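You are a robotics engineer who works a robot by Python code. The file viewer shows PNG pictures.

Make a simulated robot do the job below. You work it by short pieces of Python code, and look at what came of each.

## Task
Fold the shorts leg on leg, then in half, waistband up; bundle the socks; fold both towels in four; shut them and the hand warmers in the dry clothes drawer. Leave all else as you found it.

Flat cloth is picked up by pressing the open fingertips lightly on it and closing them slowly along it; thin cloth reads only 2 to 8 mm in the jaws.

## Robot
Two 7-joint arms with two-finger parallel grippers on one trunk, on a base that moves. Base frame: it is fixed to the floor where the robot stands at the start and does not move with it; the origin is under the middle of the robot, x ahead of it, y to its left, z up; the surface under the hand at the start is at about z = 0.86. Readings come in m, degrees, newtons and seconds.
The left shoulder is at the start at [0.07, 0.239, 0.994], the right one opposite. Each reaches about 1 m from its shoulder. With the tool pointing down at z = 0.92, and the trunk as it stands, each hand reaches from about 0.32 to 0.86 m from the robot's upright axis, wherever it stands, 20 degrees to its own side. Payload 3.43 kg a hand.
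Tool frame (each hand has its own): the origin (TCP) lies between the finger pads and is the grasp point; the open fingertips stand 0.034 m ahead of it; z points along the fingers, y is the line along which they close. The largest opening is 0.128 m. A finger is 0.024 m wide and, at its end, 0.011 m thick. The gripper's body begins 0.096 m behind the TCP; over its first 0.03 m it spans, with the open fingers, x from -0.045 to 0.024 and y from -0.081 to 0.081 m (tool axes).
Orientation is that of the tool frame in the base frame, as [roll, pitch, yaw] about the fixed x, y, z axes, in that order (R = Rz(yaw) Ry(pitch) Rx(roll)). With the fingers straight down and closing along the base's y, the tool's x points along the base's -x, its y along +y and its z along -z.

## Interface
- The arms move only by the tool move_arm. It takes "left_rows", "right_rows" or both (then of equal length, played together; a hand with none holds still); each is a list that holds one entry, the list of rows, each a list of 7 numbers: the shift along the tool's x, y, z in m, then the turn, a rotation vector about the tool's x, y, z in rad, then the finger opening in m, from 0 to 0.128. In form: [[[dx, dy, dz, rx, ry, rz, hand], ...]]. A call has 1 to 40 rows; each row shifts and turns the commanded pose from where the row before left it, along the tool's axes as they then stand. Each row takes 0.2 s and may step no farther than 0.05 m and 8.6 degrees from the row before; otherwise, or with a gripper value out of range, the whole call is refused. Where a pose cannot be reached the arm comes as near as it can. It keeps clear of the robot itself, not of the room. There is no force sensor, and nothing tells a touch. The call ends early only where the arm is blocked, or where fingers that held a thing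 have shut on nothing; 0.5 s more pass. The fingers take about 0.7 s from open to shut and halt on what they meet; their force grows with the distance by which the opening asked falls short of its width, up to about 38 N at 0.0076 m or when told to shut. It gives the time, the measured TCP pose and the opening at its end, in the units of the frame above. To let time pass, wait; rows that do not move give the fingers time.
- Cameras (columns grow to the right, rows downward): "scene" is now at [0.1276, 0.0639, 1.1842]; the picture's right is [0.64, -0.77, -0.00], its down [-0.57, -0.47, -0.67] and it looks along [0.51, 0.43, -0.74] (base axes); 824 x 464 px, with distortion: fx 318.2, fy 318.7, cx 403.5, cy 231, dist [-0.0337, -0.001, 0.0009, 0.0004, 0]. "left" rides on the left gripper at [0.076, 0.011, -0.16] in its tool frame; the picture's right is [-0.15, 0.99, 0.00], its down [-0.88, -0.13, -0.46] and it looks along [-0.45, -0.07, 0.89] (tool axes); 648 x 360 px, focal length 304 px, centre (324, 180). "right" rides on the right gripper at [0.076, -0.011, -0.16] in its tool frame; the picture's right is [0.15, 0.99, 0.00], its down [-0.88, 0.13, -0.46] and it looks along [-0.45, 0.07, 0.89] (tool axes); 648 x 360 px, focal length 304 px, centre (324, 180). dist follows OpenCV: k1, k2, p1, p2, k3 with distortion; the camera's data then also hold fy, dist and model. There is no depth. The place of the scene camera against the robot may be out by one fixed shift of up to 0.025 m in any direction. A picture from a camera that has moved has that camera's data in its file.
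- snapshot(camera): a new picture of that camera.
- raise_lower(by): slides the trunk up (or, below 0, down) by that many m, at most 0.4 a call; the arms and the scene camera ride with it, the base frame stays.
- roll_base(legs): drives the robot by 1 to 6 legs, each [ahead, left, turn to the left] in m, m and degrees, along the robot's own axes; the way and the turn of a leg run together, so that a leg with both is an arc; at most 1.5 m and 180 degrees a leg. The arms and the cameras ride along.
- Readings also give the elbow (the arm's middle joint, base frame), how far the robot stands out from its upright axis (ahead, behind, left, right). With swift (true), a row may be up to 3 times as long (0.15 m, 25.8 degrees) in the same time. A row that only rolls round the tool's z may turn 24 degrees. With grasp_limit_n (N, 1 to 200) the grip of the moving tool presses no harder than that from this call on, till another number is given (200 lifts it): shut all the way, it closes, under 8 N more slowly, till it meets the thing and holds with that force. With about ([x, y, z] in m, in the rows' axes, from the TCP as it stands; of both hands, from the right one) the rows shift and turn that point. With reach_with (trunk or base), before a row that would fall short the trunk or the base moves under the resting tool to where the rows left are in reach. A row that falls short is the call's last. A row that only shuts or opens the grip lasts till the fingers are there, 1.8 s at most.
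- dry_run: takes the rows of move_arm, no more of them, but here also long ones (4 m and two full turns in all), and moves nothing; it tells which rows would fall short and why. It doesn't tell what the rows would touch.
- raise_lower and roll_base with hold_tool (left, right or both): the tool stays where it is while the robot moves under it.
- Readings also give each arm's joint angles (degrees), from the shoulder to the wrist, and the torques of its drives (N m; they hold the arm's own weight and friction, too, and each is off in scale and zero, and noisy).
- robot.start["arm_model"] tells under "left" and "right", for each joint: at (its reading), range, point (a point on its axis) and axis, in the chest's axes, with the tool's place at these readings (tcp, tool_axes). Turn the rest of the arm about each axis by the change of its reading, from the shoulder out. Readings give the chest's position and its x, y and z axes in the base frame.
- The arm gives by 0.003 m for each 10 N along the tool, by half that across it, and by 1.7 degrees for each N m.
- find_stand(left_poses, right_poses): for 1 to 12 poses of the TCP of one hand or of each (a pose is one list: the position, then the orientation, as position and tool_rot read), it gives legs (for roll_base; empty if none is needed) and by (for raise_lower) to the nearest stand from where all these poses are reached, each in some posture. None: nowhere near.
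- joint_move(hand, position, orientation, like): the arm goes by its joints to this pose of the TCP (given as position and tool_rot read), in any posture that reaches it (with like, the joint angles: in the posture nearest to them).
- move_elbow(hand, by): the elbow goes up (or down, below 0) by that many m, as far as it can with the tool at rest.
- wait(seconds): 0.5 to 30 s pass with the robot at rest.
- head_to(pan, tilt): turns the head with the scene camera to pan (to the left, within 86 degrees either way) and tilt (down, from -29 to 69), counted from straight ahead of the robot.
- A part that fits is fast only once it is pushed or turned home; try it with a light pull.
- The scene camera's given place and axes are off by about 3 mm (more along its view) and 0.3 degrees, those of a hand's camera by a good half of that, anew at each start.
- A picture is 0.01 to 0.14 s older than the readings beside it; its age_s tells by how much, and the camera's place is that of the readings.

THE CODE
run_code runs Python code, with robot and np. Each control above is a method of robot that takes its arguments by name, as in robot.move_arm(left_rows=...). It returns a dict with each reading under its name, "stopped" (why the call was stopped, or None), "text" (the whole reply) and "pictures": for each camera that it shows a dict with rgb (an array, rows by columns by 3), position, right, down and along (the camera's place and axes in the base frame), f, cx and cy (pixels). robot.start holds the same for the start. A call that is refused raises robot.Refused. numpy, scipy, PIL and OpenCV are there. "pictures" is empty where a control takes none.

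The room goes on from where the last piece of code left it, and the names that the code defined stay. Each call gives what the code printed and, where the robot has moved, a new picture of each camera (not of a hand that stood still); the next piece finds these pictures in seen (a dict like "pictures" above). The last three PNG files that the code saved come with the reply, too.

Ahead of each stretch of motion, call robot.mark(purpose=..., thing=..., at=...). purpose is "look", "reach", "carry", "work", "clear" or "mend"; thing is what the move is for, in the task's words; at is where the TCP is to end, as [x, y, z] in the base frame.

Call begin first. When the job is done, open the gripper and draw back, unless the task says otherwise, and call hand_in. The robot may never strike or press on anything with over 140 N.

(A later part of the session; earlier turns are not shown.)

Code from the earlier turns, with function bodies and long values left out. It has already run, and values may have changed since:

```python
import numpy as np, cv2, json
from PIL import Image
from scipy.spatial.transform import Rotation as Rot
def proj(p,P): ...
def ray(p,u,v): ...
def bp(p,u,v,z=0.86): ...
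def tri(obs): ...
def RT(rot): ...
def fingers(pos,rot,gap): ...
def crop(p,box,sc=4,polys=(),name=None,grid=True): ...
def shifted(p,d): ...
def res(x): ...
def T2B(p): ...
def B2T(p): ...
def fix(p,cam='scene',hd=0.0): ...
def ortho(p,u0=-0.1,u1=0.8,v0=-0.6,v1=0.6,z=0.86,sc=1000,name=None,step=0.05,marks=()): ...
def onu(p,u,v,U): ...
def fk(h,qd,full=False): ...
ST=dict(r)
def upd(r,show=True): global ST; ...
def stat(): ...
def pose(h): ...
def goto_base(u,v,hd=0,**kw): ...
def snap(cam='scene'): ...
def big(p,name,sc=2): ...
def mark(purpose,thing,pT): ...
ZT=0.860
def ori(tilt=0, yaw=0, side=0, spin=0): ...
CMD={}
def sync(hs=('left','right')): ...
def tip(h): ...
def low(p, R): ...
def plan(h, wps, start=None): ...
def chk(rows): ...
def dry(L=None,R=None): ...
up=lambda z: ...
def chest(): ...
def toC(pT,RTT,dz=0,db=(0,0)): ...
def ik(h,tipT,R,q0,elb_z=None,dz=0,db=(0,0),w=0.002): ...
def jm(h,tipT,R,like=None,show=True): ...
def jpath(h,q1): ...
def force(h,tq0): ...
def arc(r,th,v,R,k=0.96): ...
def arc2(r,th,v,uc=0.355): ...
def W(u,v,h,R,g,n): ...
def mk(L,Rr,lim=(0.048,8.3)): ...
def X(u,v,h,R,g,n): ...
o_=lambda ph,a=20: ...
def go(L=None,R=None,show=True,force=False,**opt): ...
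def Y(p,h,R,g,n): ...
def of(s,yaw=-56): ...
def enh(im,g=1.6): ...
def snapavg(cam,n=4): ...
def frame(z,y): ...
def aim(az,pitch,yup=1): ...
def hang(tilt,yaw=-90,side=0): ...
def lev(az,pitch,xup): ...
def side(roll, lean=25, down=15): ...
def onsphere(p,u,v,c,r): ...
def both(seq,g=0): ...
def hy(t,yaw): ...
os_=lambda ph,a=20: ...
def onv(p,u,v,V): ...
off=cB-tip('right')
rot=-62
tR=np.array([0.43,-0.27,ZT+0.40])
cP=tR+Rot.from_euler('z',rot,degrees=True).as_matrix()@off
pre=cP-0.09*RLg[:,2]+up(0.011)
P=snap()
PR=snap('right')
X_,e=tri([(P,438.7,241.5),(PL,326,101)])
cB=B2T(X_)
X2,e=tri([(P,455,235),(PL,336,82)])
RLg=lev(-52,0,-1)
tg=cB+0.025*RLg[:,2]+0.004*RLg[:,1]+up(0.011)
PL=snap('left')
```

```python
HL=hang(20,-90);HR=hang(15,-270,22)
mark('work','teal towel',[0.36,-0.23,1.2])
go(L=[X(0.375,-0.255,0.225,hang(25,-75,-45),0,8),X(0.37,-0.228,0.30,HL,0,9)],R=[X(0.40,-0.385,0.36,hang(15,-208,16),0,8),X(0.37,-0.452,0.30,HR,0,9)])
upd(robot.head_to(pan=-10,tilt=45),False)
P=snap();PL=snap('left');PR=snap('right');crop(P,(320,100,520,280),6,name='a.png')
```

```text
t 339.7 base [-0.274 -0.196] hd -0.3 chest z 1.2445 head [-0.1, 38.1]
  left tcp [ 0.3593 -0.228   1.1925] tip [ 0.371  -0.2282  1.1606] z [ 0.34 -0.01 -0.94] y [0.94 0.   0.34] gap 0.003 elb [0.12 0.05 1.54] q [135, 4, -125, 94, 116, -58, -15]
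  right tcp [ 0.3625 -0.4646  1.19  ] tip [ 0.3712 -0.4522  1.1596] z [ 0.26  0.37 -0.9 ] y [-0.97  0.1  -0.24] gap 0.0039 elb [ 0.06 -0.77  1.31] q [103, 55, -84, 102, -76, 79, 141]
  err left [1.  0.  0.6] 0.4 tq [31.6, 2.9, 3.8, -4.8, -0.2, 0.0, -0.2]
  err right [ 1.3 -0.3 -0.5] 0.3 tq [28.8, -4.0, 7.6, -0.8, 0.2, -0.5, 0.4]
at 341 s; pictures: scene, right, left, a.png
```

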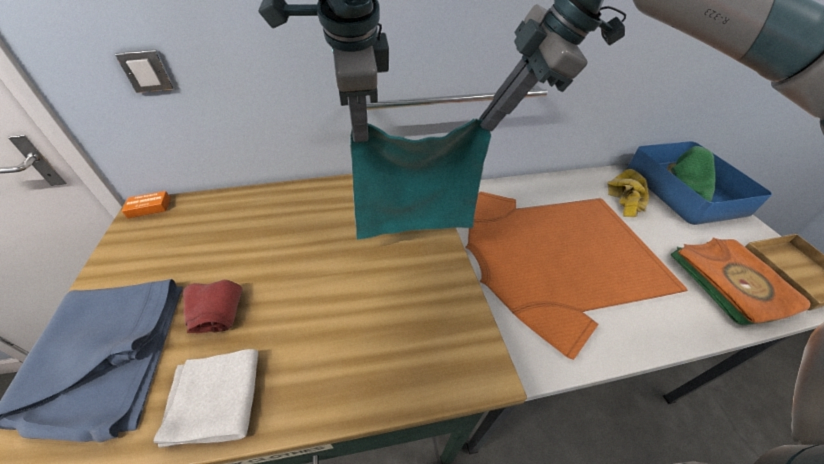

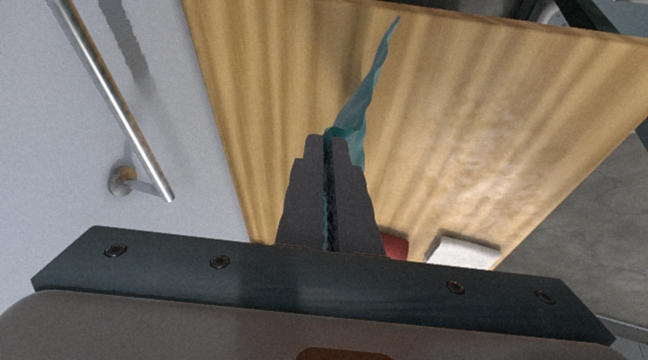

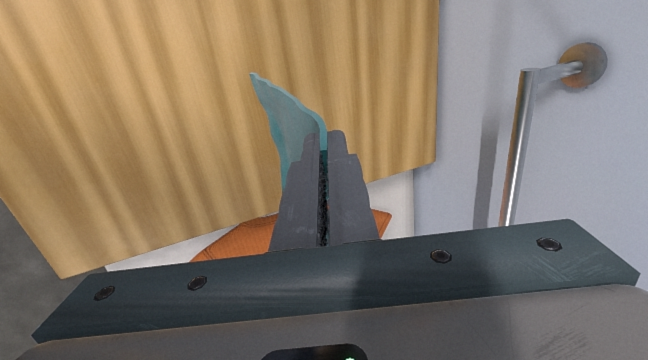

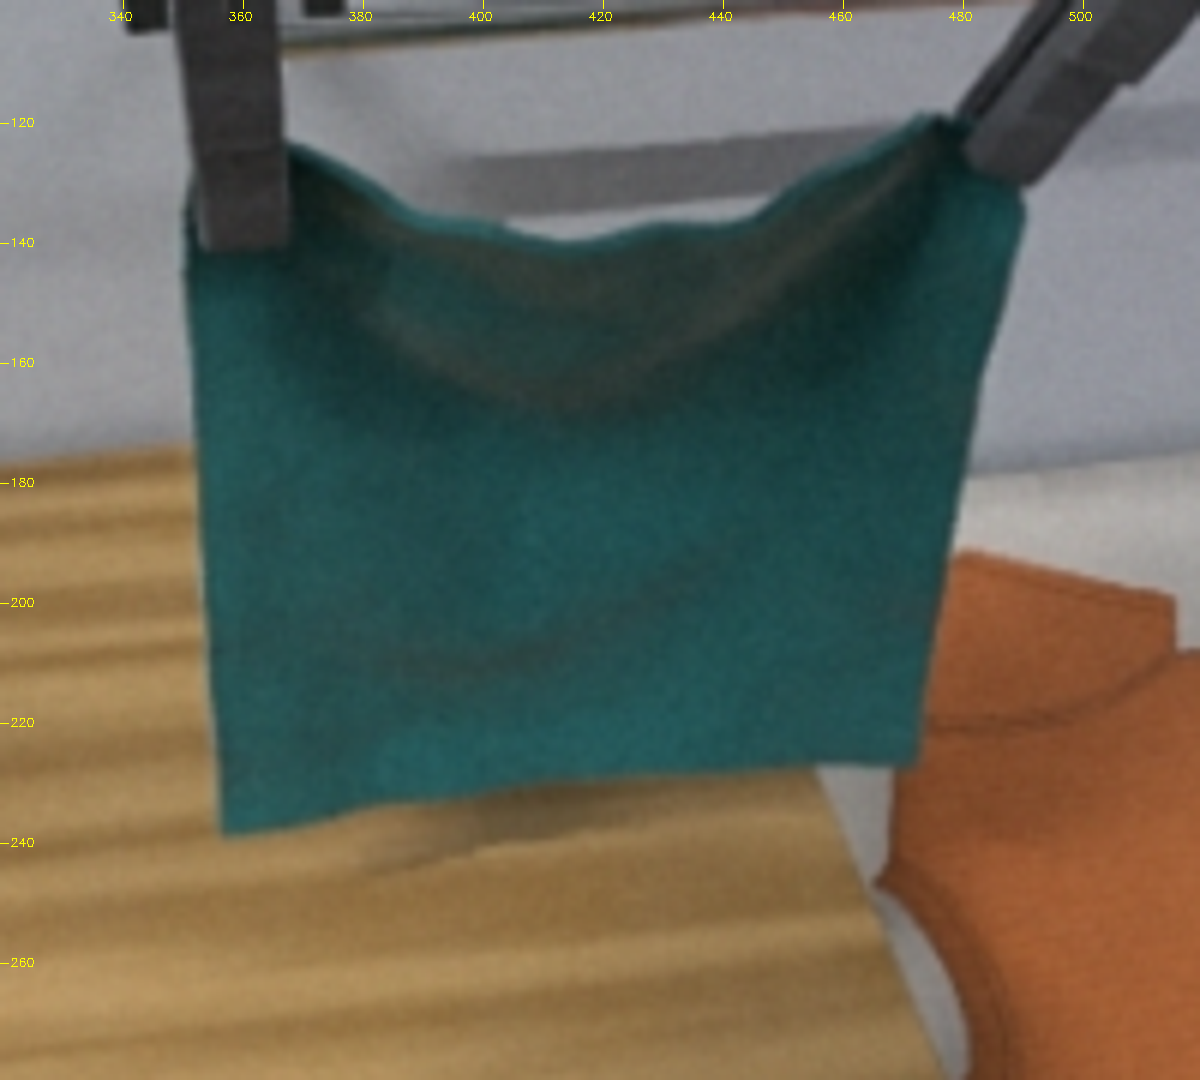

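```python
a_=B2T(tri([(P,356.3,238.5),(PL,251,73)])[0]);b_=B2T(tri([(P,472,227),(PR,399,16)])[0]);print(a_,b_,np.linalg.norm(a_-b_))
vl,vr=-0.222,-0.460
seq=[(0.385,0.275,18,4),(0.325,0.235,14,4),(0.255,0.18,8,4),(0.19,0.125,0,5)]
mark('work','teal towel',[0.19,vr,1.02])
go(L=[X(u,vl,h,hang(t,-90),0,n) for u,h,t,n in seq],R=[X(u,vr,h+0.003,hang(t,-270,22),0,n) for u,h,t,n in seq])
P=snap();PL=snap('left');PR=snap('right');ortho(P,0.0,0.45,-0.55,-0.1,sc=2200,name='o.png');
```

```text
[ 0.36319667 -0.19836353  0.92024346] [ 0.35152551 -0.461654    0.92207765] 0.26355540463062027
t 344.9 base [-0.274 -0.196] hd -0.3 chest z 1.2436 head [-10.1, 44.9]
  left tcp [ 0.1914 -0.2226  1.0194] tip [ 0.1916 -0.2228  0.9854] z [ 0.01 -0.01 -1.  ] y [1.   0.   0.01] gap 0.003 elb [0.16 0.03 1.48] q [126, 2, -129, 116, 116, -45, 0]
  right tcp [ 0.1907 -0.4733  1.0195] tip [ 0.1907 -0.4605  0.988 ] z [ 0.    0.38 -0.93] y [-1. -0. -0.] gap 0.0039 elb [-0.03 -0.82  1.24] q [90, 70, -91, 127, -78, 71, 144]
  err left [ 1.4 -0.6  0.4] 0.4 tq [29.6, 3.4, 3.8, -2.4, 0.1, -0.2, -0.2]
  err right [ 0.7 -0.5 -0. ] 0.1 tq [20.0, -1.0, 6.5, -0.2, 0.5, -0.2, 0.2]
at 345 s; pictures: scene, right, left, o.png
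```

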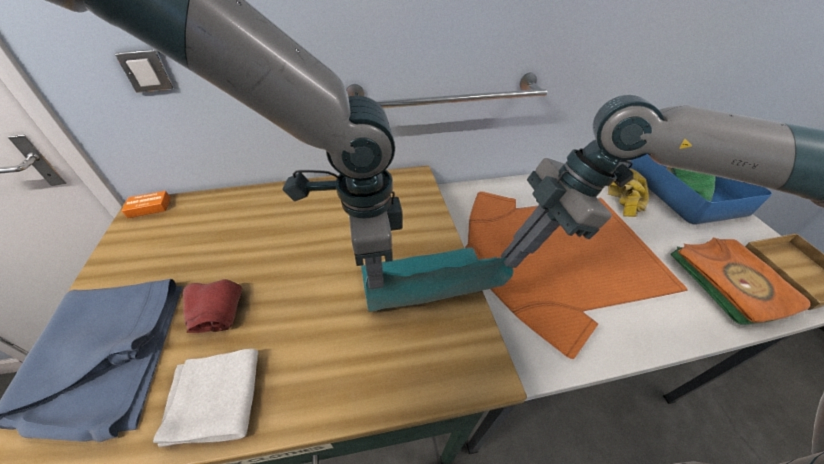

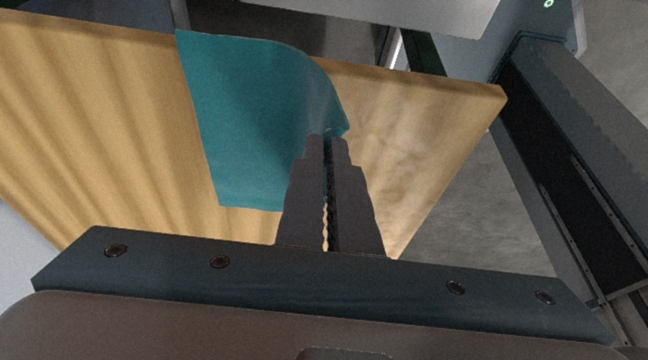

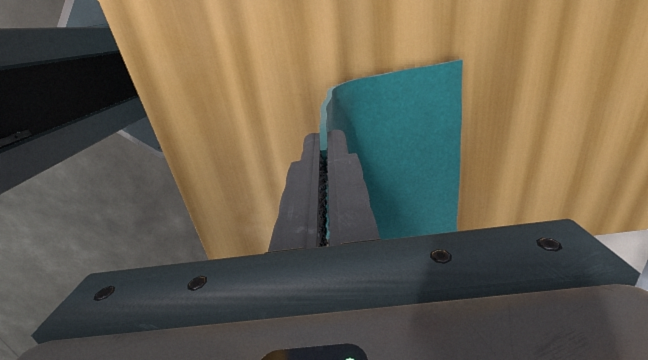

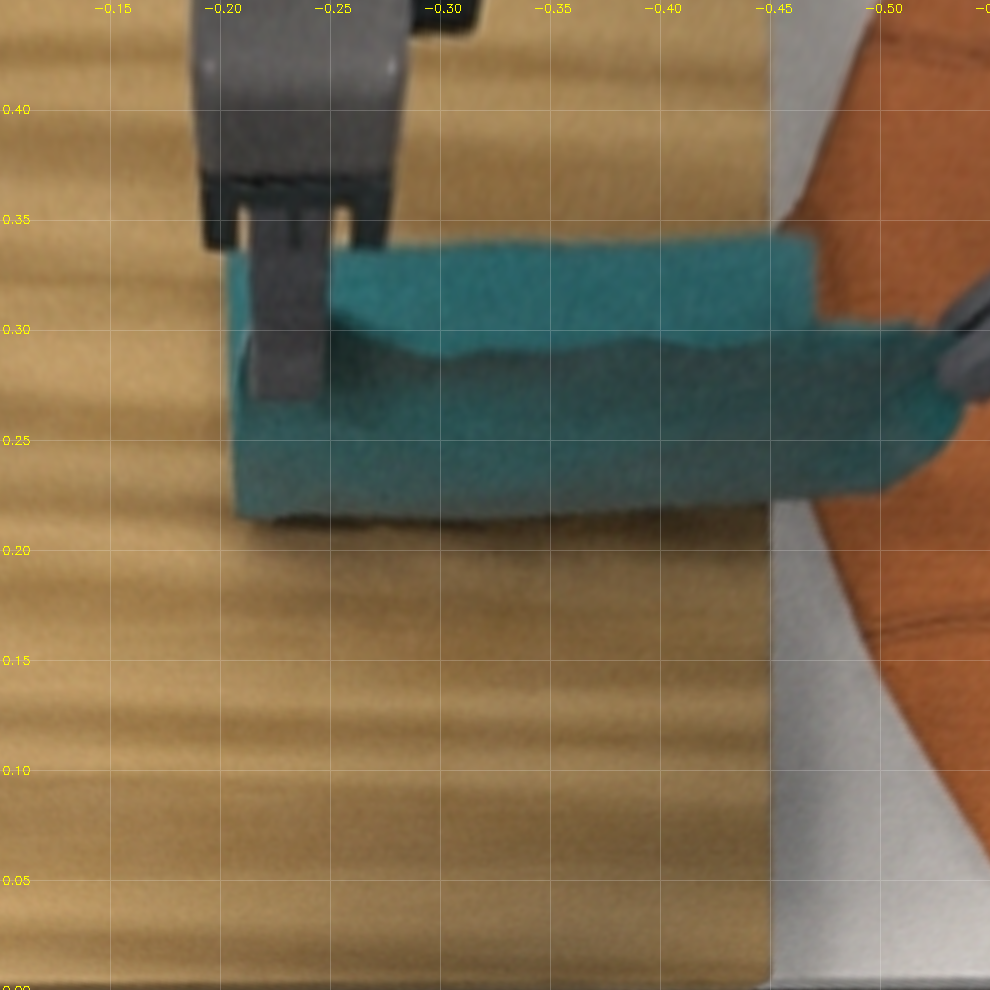

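```python
cl=B2T(bp(PL,462,60,0.863));cr=B2T(bp(PR,176,30,0.863));print(cl,cr)
ul=cl[0]-0.026;ur=cr[0]-0.015;vl=cl[1]-0.017;vr=cr[1]+0.011;print(ul,vl,ur,vr)
for T in(-42,-36,-30):
    L=[X(0.222,vl,0.112,hang(T*0.3,-90),0,4),X(0.272,vl,0.072,hang(T*0.7,-90),0,4),X(ul,vl,0.023,hang(T,-90),0,4)]
    R=[X(0.228,vr,0.117,hang(T*0.3,-270,18),0,4),X(0.283,vr,0.075,hang(T*0.7,-270,12),0,4),X(ur,vr,0.024,hang(T,-270,5),0,4)]
    r=dry(L=L,R=R)
    if 'short' not in r['text']: break
mark('work','teal towel',[ur+0.02,vr,0.91]);go(L=L,R=R)
P=snap();ortho(P,0.0,0.45,-0.55,-0.1,sc=2200,name='o.png');
```

```text
[ 0.33288853 -0.19793545  0.863     ] [ 0.33390089 -0.46585099  0.863     ]
0.30688853081051315 -0.21493544542787518 0.3189008901804379 -0.454850993403858
{'left_rows': (12, np.float64(0.02), np.float64(4.2)), 'right_rows': (12, np.float64(0.021), np.float64(4.5))}
every row is in reach
t 349.0 base [-0.274 -0.196] hd -0.3 chest z 1.2443 head [-10.1, 44.9]
  left tcp [ 0.3311 -0.2161  0.9089] tip [ 0.3084 -0.2163  0.8836] z [-0.67 -0.   -0.74] y [ 0.74  0.   -0.67] gap 0.0028 elb [ 0.22 -0.03  1.19] q [85, -6, -117, 36, 135, -103, -51]
  right tcp [ 0.343  -0.457   0.9088] tip [ 0.3203 -0.4549  0.8836] z [-0.67  0.06 -0.74] y [-0.74 -0.06  0.67] gap 0.0039 elb [ 0.19 -0.59  1.18] q [82, 25, -102, 52, -64, 109, 116]
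  err left [ 1.5 -1.2  0.6] 0.3 tq [42.8, -0.1, 3.1, -1.8, 0.4, -1.0, -0.0]
  err right [ 1.4  0.1 -0.4] 0.2 tq [39.7, 1.2, 5.3, -1.4, 0.3, 0.8, 0.3]
at 349 s; pictures: scene, right, left, o.png
```

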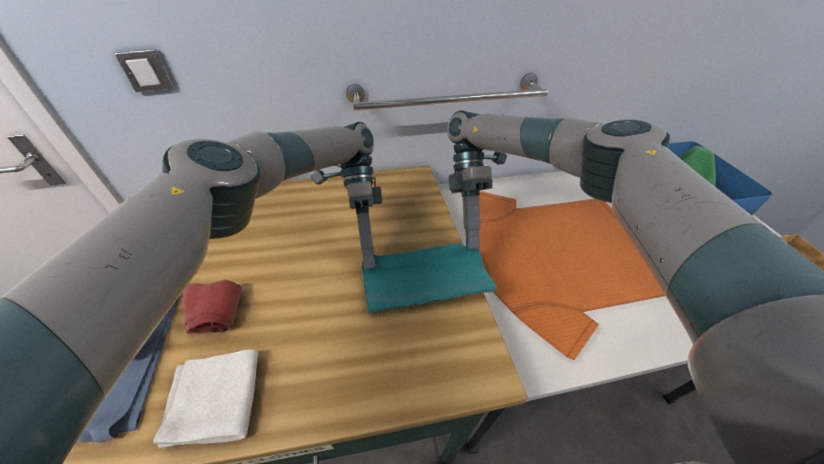

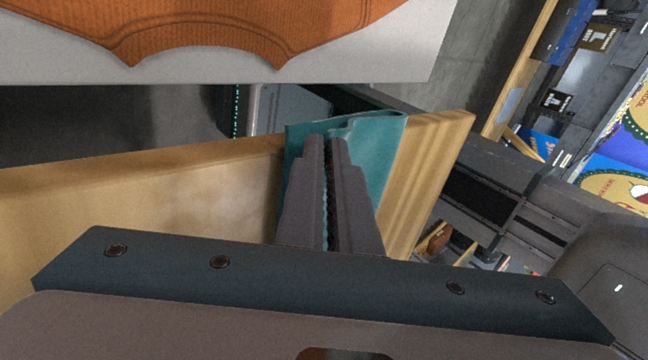

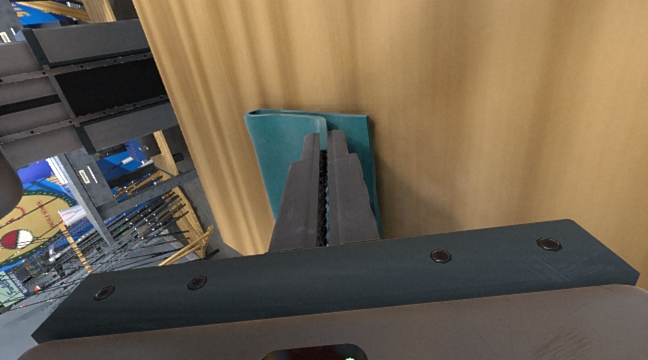

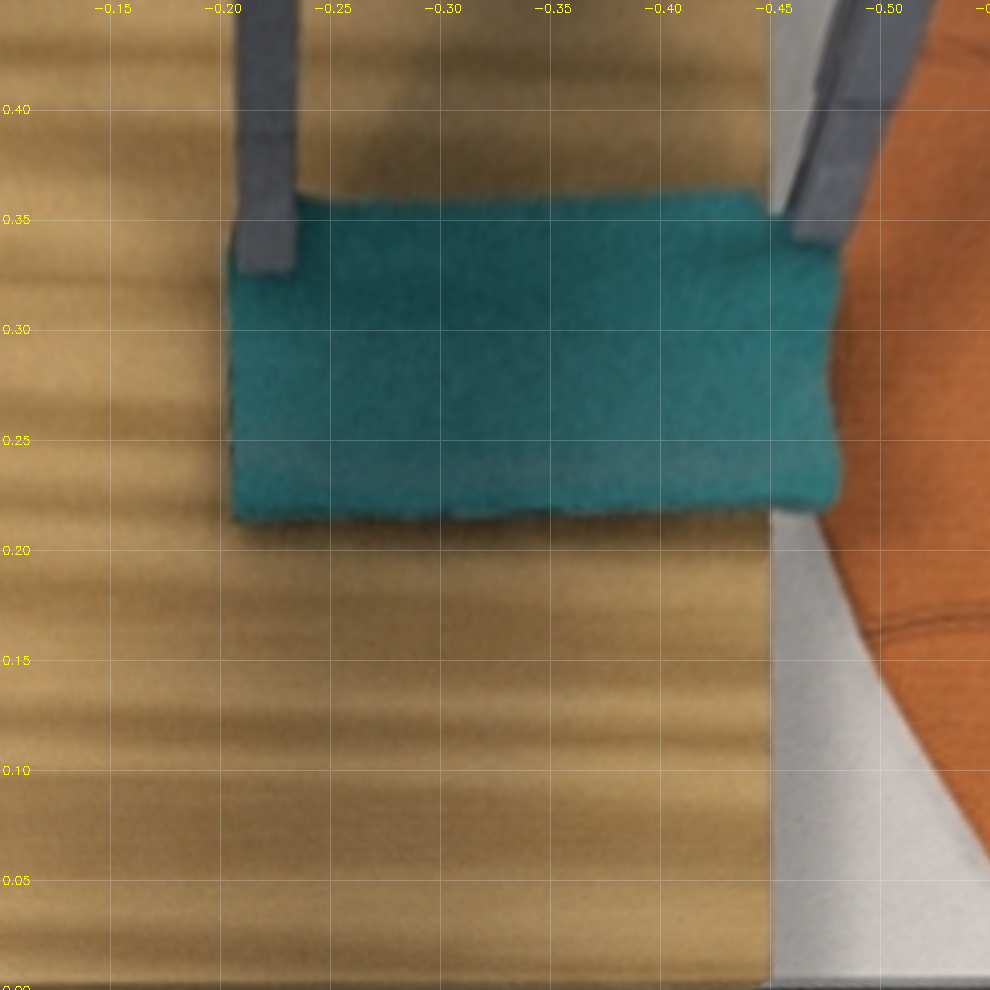

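```python
stat()
p=snap('scene')
big(p,'s.png')
ortho(p,-0.1,0.72,-0.55,0.55,name='o.png')
```

```text
t 349.0 base [-0.274 -0.196] hd -0.3 chest z 1.2443 head [-10.1, 44.9]
  left tcp [ 0.3311 -0.2161  0.9089] tip [ 0.3084 -0.2163  0.8836] z [-0.67 -0.   -0.74] y [ 0.74  0.   -0.67] gap 0.0028 elb [ 0.22 -0.03  1.19] q [85, -6, -117, 36, 135, -103, -51]
  right tcp [ 0.343  -0.457   0.9088] tip [ 0.3203 -0.4549  0.8836] z [-0.67  0.06 -0.74] y [-0.74 -0.06  0.67] gap 0.0039 elb [ 0.19 -0.59  1.18] q [82, 25, -102, 52, -64, 109, 116]
at 349 s; pictures: s.png, o.png
```

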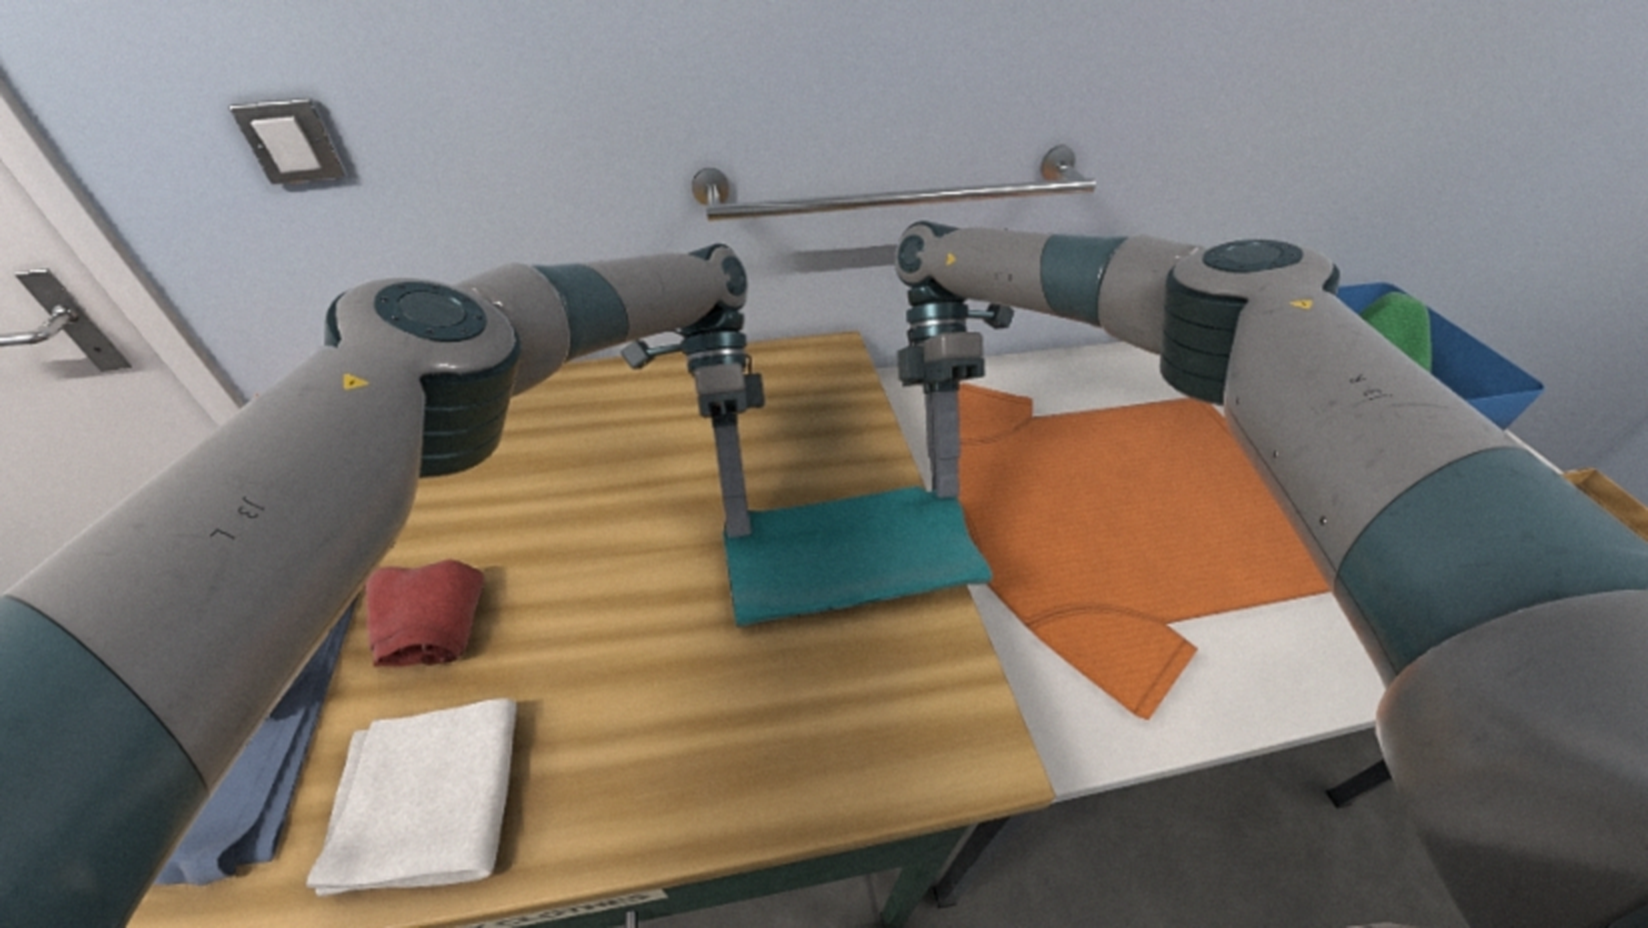

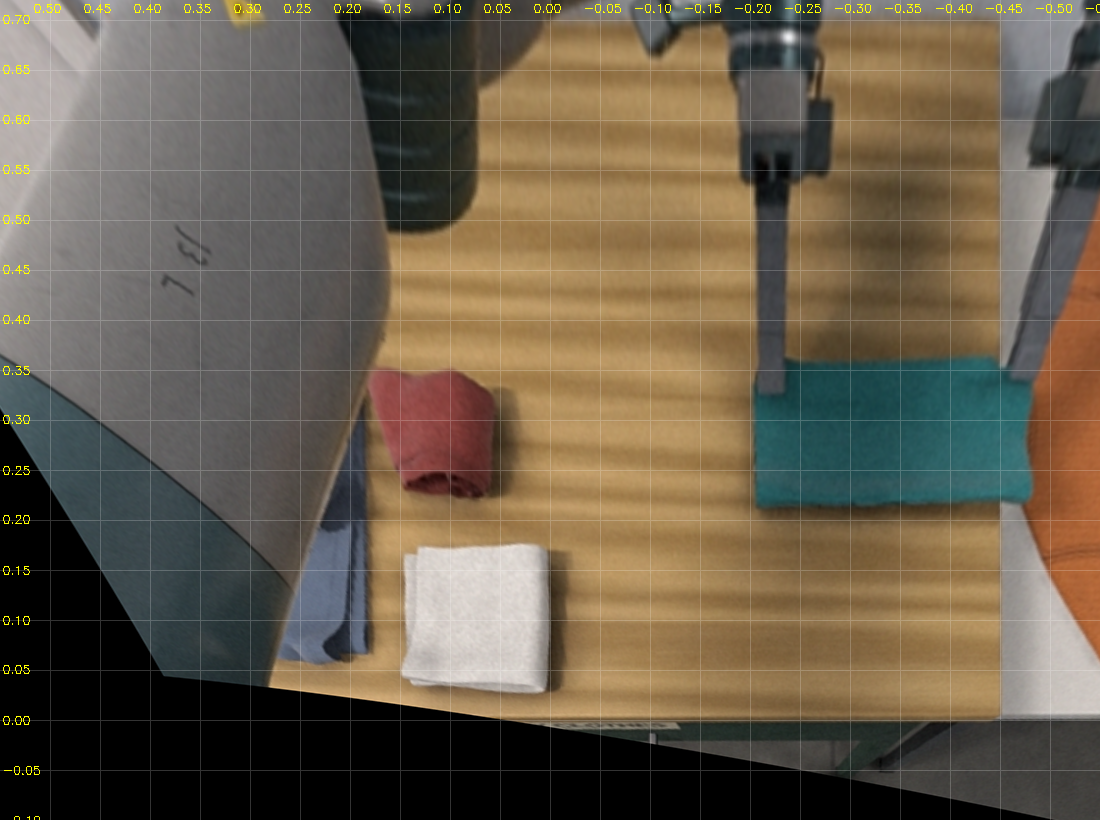

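```python
a=snap('left');b=snap('right')
Image.fromarray(np.vstack([a['rgb'],b['rgb']])).resize((972,1080)).save('h.png')
```

```text
at 349 s; pictures: h.png
```

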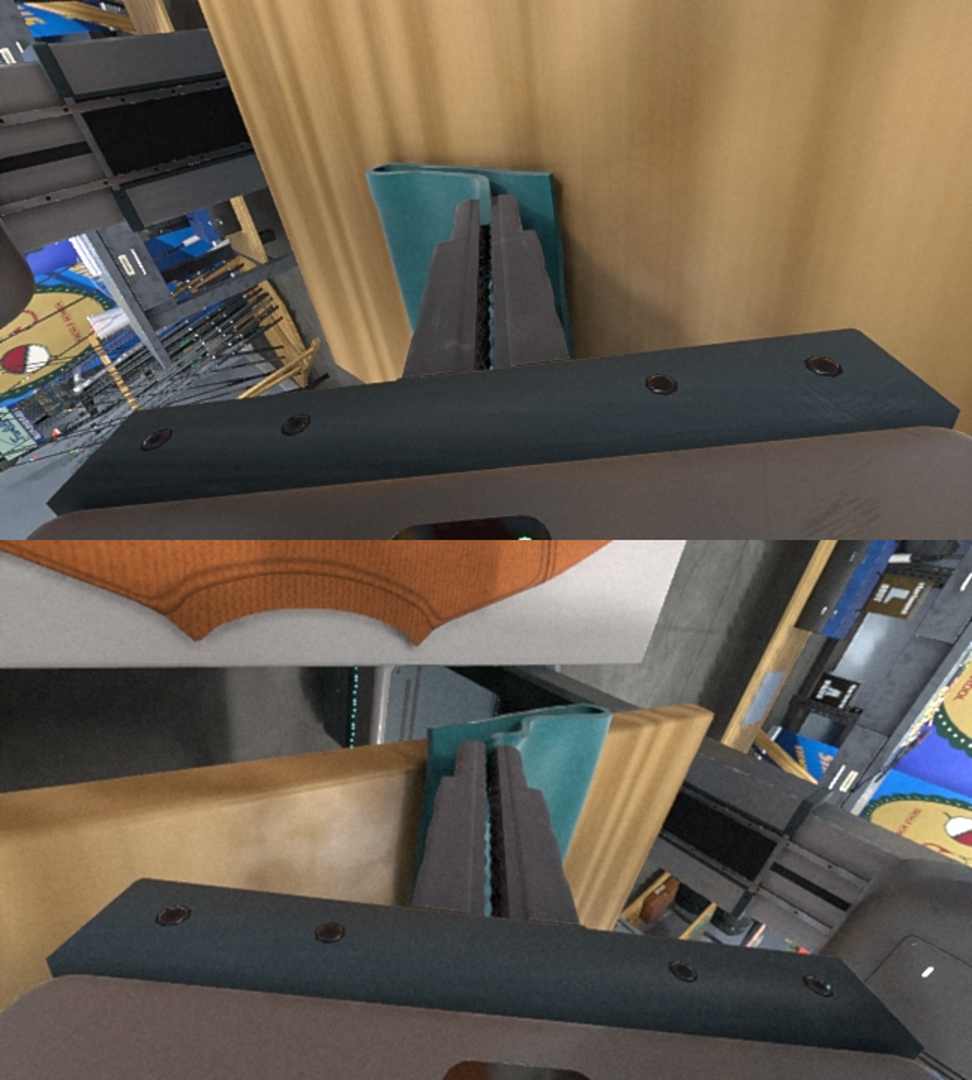

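```python
mark('clear','teal towel',[0.30,-0.29,ZT+0.10])
RL=hang(-42,-90);RR=hang(-42,-270,5)
L=[X(0.309,-0.216,0.020,RL,0.0,1),X(0.310,-0.216,0.019,RL,0.016,2),X(0.335,-0.216,0.017,RL,0.016,2),X(0.356,-0.216,0.017,RL,0.016,2),X(0.37,-0.216,0.06,hang(-34,-90),0.03,2),X(0.34,-0.24,0.11,hang(-15,-90),0.06,3)]
R=[X(0.320,-0.455,0.020,RR,0.0,1),X(0.321,-0.455,0.019,RR,0.016,2),X(0.345,-0.455,0.017,RR,0.016,2),X(0.366,-0.455,0.017,RR,0.016,2),X(0.38,-0.455,0.06,hang(-34,-270,5),0.03,2),X(0.36,-0.50,0.12,hang(-15,-260,5),0.05,3)]
go(L,R)
p=snap('scene')
ortho(p,0.1,0.45,-0.55,-0.1,z=0.866,sc=2200,name='o.png')
```

```text
Traceback (most recent call last):
  File "code90", line 5, in <module>
    go(L,R)
    ~~^^^^^
  File "code38", line 6, in go
    if 'short' in r['text']: raise RuntimeError(r['text'])
                             ^^^^^^^^^^^^^^^^^^^^^^^^^^^^^
RuntimeError: left hand would fall short: row 5, 6, 7 (row 5: joint 6 at its end (1 is at the shoulder); short by 0.013 m and 0.0 degrees; another posture of the arm reaches the last pose; with reach_with the robot looks for a place from which the rows are in reach)
at 349 s; pictures: scene
```

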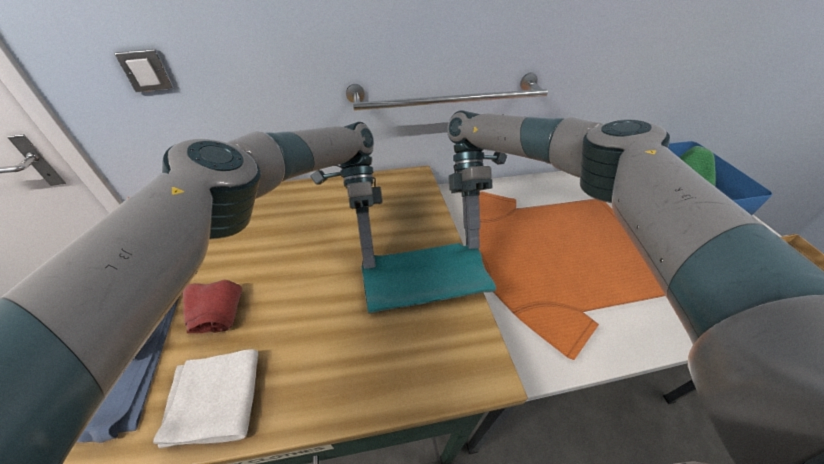

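```python
L=[X(0.309,-0.216,0.020,RL,0.0,1),X(0.310,-0.216,0.019,hang(-41,-90),0.016,2),X(0.335,-0.216,0.017,hang(-35,-90),0.016,2),X(0.358,-0.216,0.016,hang(-28,-90),0.016,2),X(0.365,-0.216,0.06,hang(-18,-90),0.03,2),X(0.33,-0.24,0.11,hang(-4,-90),0.06,3)]
R=[X(0.320,-0.455,0.020,RR,0.0,1),X(0.321,-0.455,0.019,hang(-41,-270,5),0.016,2),X(0.345,-0.455,0.017,hang(-35,-270,5),0.016,2),X(0.368,-0.455,0.016,hang(-28,-270,5),0.016,2),X(0.375,-0.455,0.06,hang(-18,-270,5),0.03,2),X(0.35,-0.50,0.12,hang(-4,-255,5),0.05,3)]
go(L,R)
p=snap('scene')
ortho(p,0.1,0.45,-0.55,-0.1,z=0.866,sc=2200,name='o.png')
```

```text
t 352.7 base [-0.274 -0.196] hd -0.3 chest z 1.2435 head [-10.1, 44.9]
  left tcp [ 0.3325 -0.2414  1.005 ] tip [ 0.3302 -0.2416  0.9711] z [-0.07 -0.01 -1.  ] y [ 1.   -0.   -0.07] gap 0.0598 elb [0.21 0.04 1.38] q [110, 4, -121, 84, 119, -66, -22]
  right tcp [ 0.3524 -0.5043  1.0144] tip [ 0.3501 -0.5014  0.9806] z [-0.07  0.09 -0.99] y [-0.96 -0.27  0.04] gap 0.0499 elb [ 0.1  -0.73  1.27] q [97, 49, -99, 94, -80, 85, 119]
  err left [ 0.2 -1.4  1.1] 0.4 tq [38.9, 1.1, 5.7, -2.4, 0.2, -0.1, -0.0]
  err right [ 0.  -1.4  0.6] 0.2 tq [32.6, -1.4, 8.2, -0.9, 0.3, 0.1, 0.2]
at 353 s; pictures: scene, right, left, o.png
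```

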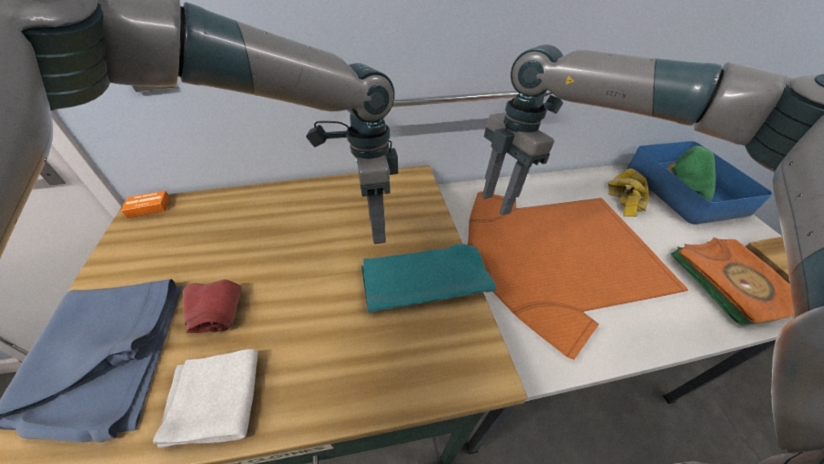

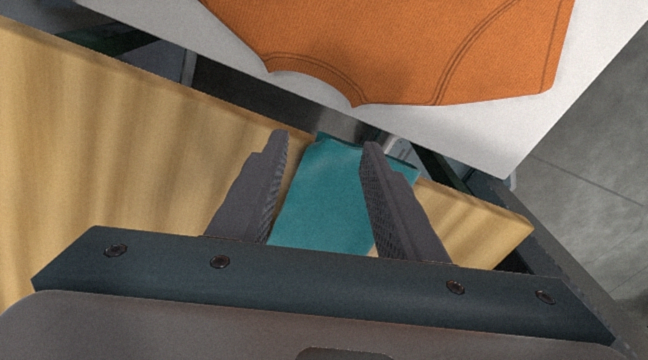

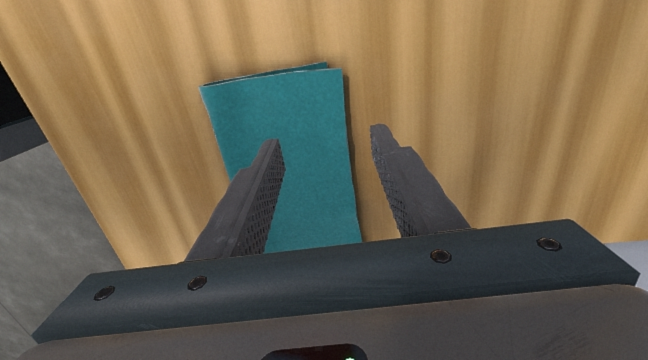

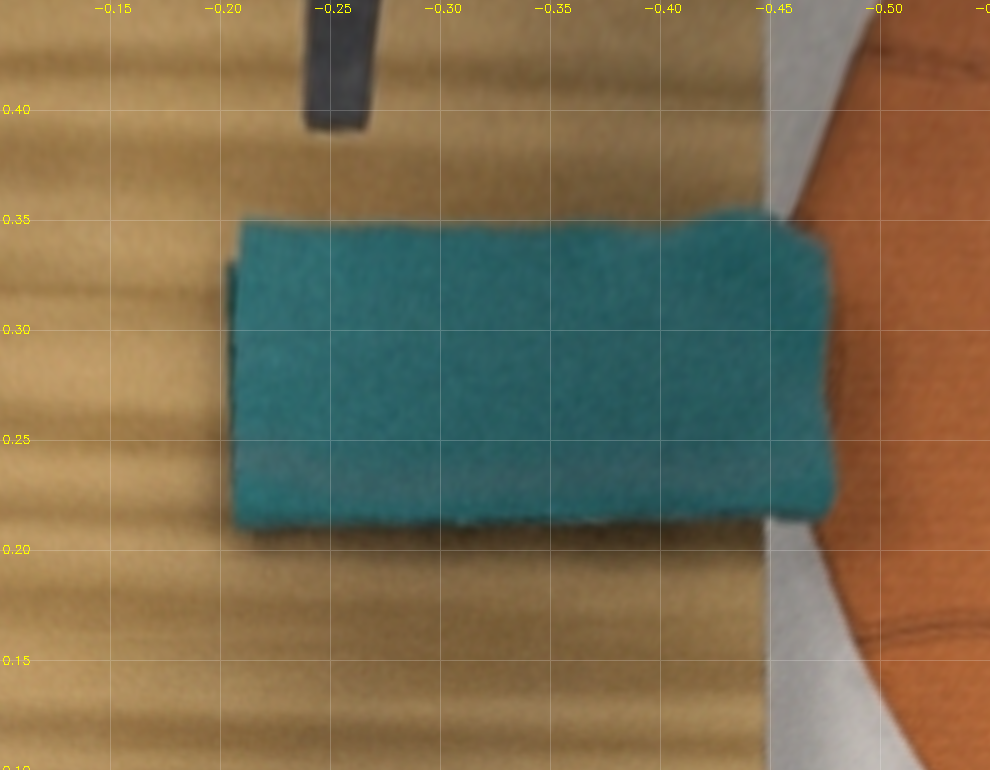

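```python
a=snapavg('left',4);b=snapavg('right',4);p=snapavg('scene',4)
o1=ortho(a,0.18,0.38,-0.52,-0.18,z=0.866,sc=2500,step=0.02)
o2=ortho(b,0.18,0.38,-0.52,-0.18,z=0.866,sc=2500,step=0.02)
Image.fromarray(np.vstack([o1,o2])).save('o.png')
crop(b,(270,110,450,210),6,name='c.png')
crop(p,(440,230,520,310),10,name='c2.png')
```

```text
at 353 s; pictures: o.png, c.png, c2.png
```

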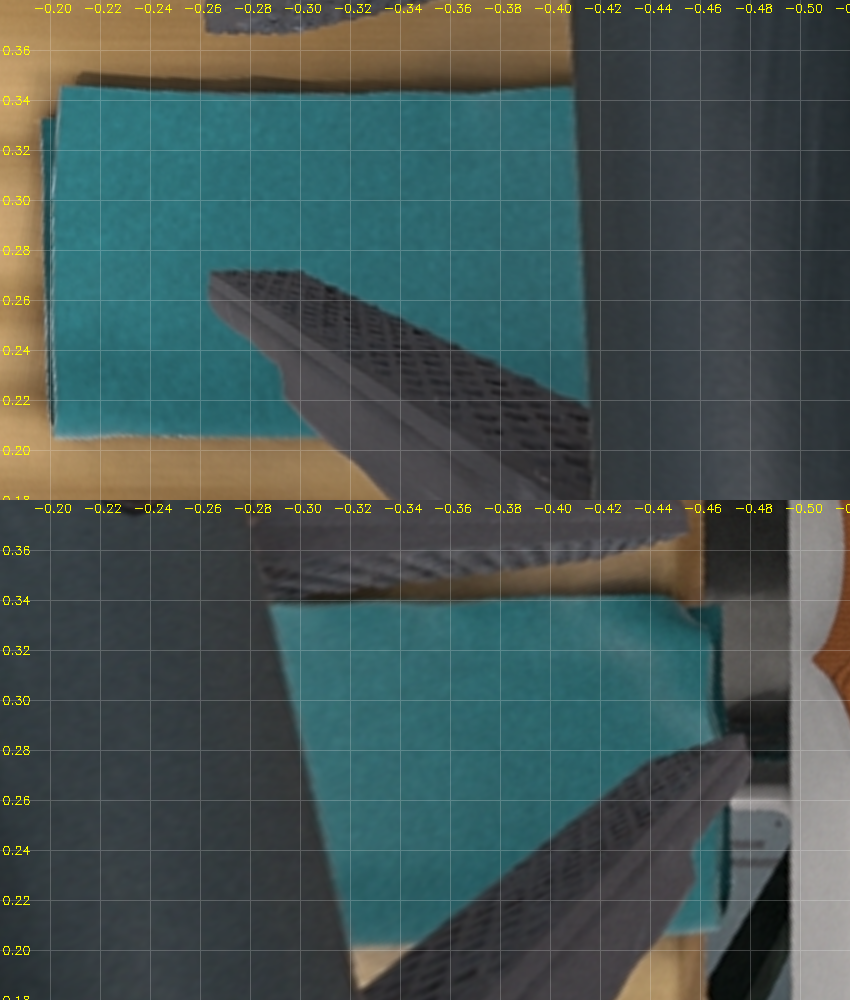

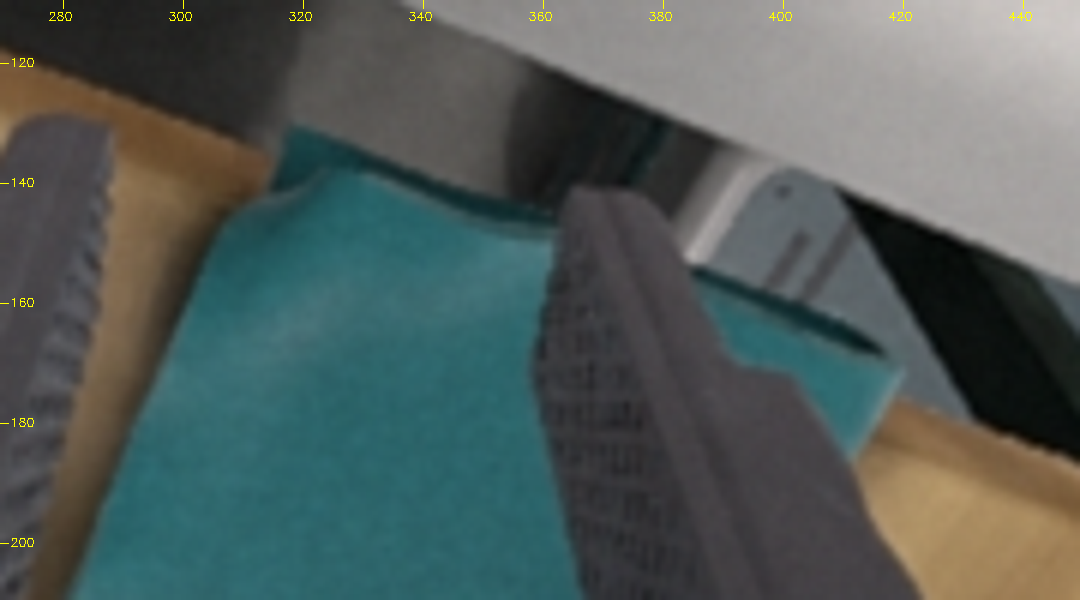

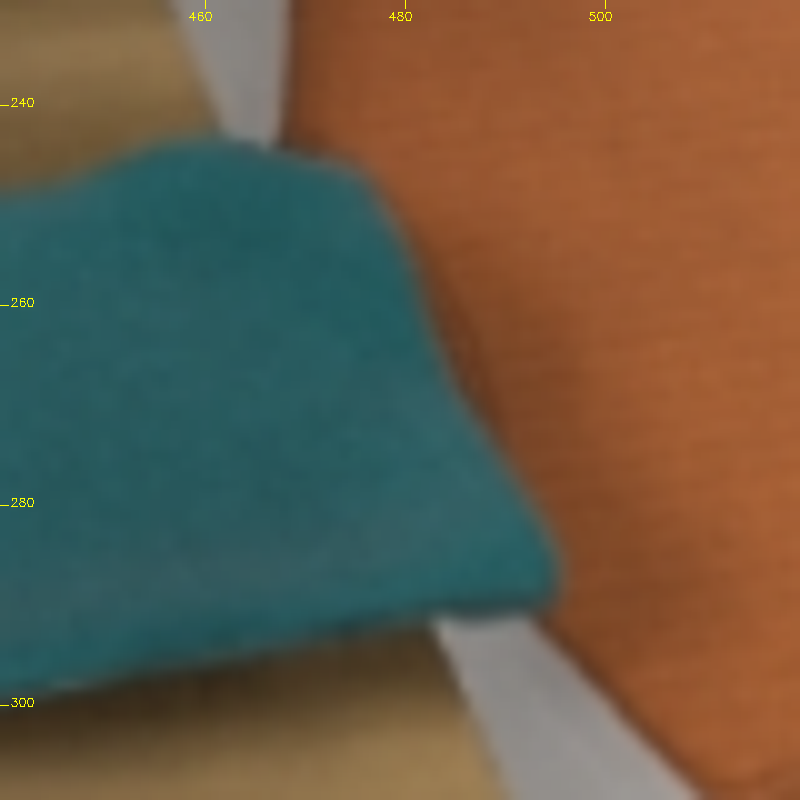

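```python
os2=lambda ph,a=20:ori(a,0,ph,180)
ug=0.274
RD=ori(0,-90)
L=[X(0.28,-0.31,0.05,RD,0.07,3),X(0.275,-0.33,0.02,RD,0.07,2),X(0.275,-0.33,0.003,RD,0.07,2),X(0.275,-0.347,0.003,RD,0.07,2),X(0.275,-0.347,0.04,RD,0.07,2),X(0.27,-0.25,0.12,ori(0,-75),0.07,3),X(0.25,-0.06,0.16,ori(5,-45),0.07,5)]
R=[X(0.30,-0.55,0.11,ori(10,0,25,-145),0.055,7),X(0.27,-0.54,0.05,ori(20,0,55,-175),0.055,7),X(0.255,-0.52,0.012,os2(72),0.055,5)]
for s in (-145,145):
    print(s,np.degrees(Rot.from_matrix(CMD['right'][1].T@ori(10,0,25,s)).magnitude()))
print(np.degrees(Rot.from_matrix(CMD['right'][1].T@os2(72)).as_rotvec()))
```

```text
-145 45.669793992853755
145 110.76479392369814
[ 68.97745733 -24.97029522 -55.72855774]
at 353 s; pictures: none, as the robot has not moved
```

```python
q=ST['right_joint angles'] if 'right_joint angles' in ST else None
print([k for k in ST if k.startswith('right')])
dry(L,R)
fold=[X(ug-0.012,-0.497,-0.002,os2(72),0.055,2),X(ug,-0.454,-0.003,os2(72),0.055,2),X(ug,-0.425,0.055,os2(48),0,3),X(ug,-0.375,0.098,os2(15),0,4),X(ug,-0.34,0.105,os2(-2),0,3),X(ug,-0.295,0.078,os2(-22),0,3),X(ug,-0.25,0.028,os2(-44),0,3)]
R2=[X(0.30,-0.55,0.11,ori(10,0,25,-145),0.055,4),X(0.27,-0.54,0.05,ori(20,0,55,-175),0.055,4),X(0.255,-0.52,0.012,os2(72),0.055,3)]
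try: dry(None,R2+fold)
except Exception as e: print(e)
```

```text
['right_position', 'right_tool_rot', 'right_finger_gap', 'right_joint angles', 'right_joint torques', 'right_elbow', "right joints allow a turn about the tool's z of"]
{'left_rows': (20, np.float64(0.045), np.float64(6.1)), 'right_rows': (20, np.float64(0.016), np.float64(6.5))}
every row is in reach
{'right_rows': (34, np.float64(0.031), np.float64(8.3))}
every row is in reach
at 353 s; pictures: scene
```

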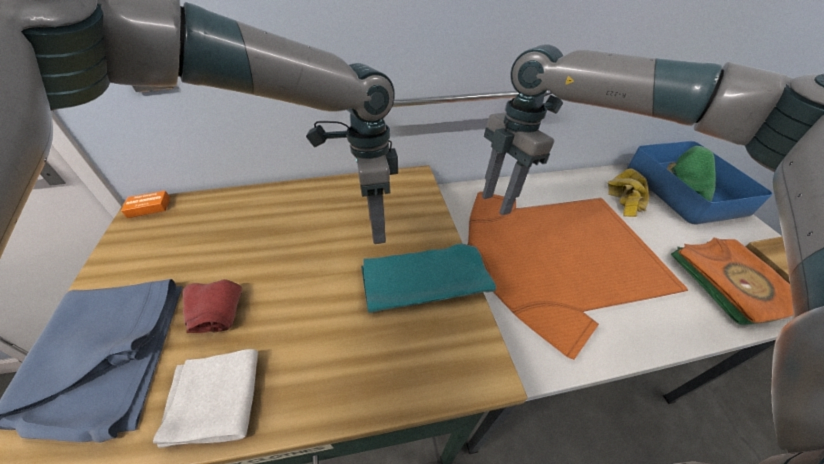

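```python
mark('work','teal towel',[0.275,-0.347,ZT+0.037])
L=[X(0.28,-0.31,0.05,RD,0.07,3),X(0.275,-0.33,0.02,RD,0.07,2),X(0.275,-0.33,0.003,RD,0.07,2),X(0.275,-0.347,0.003,RD,0.07,2),X(0.275,-0.347,0.04,RD,0.07,2),X(0.27,-0.22,0.11,ori(3,-72),0.07,4),X(0.22,0.18,0.18,ori(12,-10),0.07,9)]
R=[X(0.30,-0.55,0.11,ori(10,0,25,-145),0.055,9),X(0.27,-0.54,0.05,ori(20,0,55,-175),0.055,9),X(0.255,-0.52,0.008,os2(72),0.055,6)]
go(L,R)
p=snapavg('scene',3);b=snapavg('right',3)
ortho(p,0.1,0.45,-0.55,-0.1,z=0.866,sc=2200,name='o.png')
big(b,'h.png')
```

```text
t 359.0 base [-0.274 -0.196] hd -0.3 chest z 1.2434 head [-10.1, 44.9]
  left tcp [0.2145 0.181  1.0724] tip [0.2215 0.1797 1.0391] z [ 0.2  -0.04 -0.98] y [0.18 0.98 0.  ] gap 0.0697 elb [-0.06  0.44  1.32] q [126, 72, -122, 129, 92, -77, 46]
  right tcp [ 0.2447 -0.5507  0.8785] tip [ 0.2563 -0.5203  0.8686] z [ 0.34  0.89 -0.29] y [-0.   -0.31 -0.95] gap 0.0559 elb [-0.1  -0.84  1.15] q [45, 75, -82, 94, -5, 45, -38]
  err left [ 1.5 -0.3 -0.9] 0.1 tq [18.4, -8.6, 5.9, -1.4, -0.1, 0.3, -0.1]
  err right [ 1.3 -0.3  0.6] 0.1 tq [17.3, 18.2, 5.6, 0.3, 0.7, 0.5, 0.1]
at 359 s; pictures: scene, right, left, o.png, h.png
```

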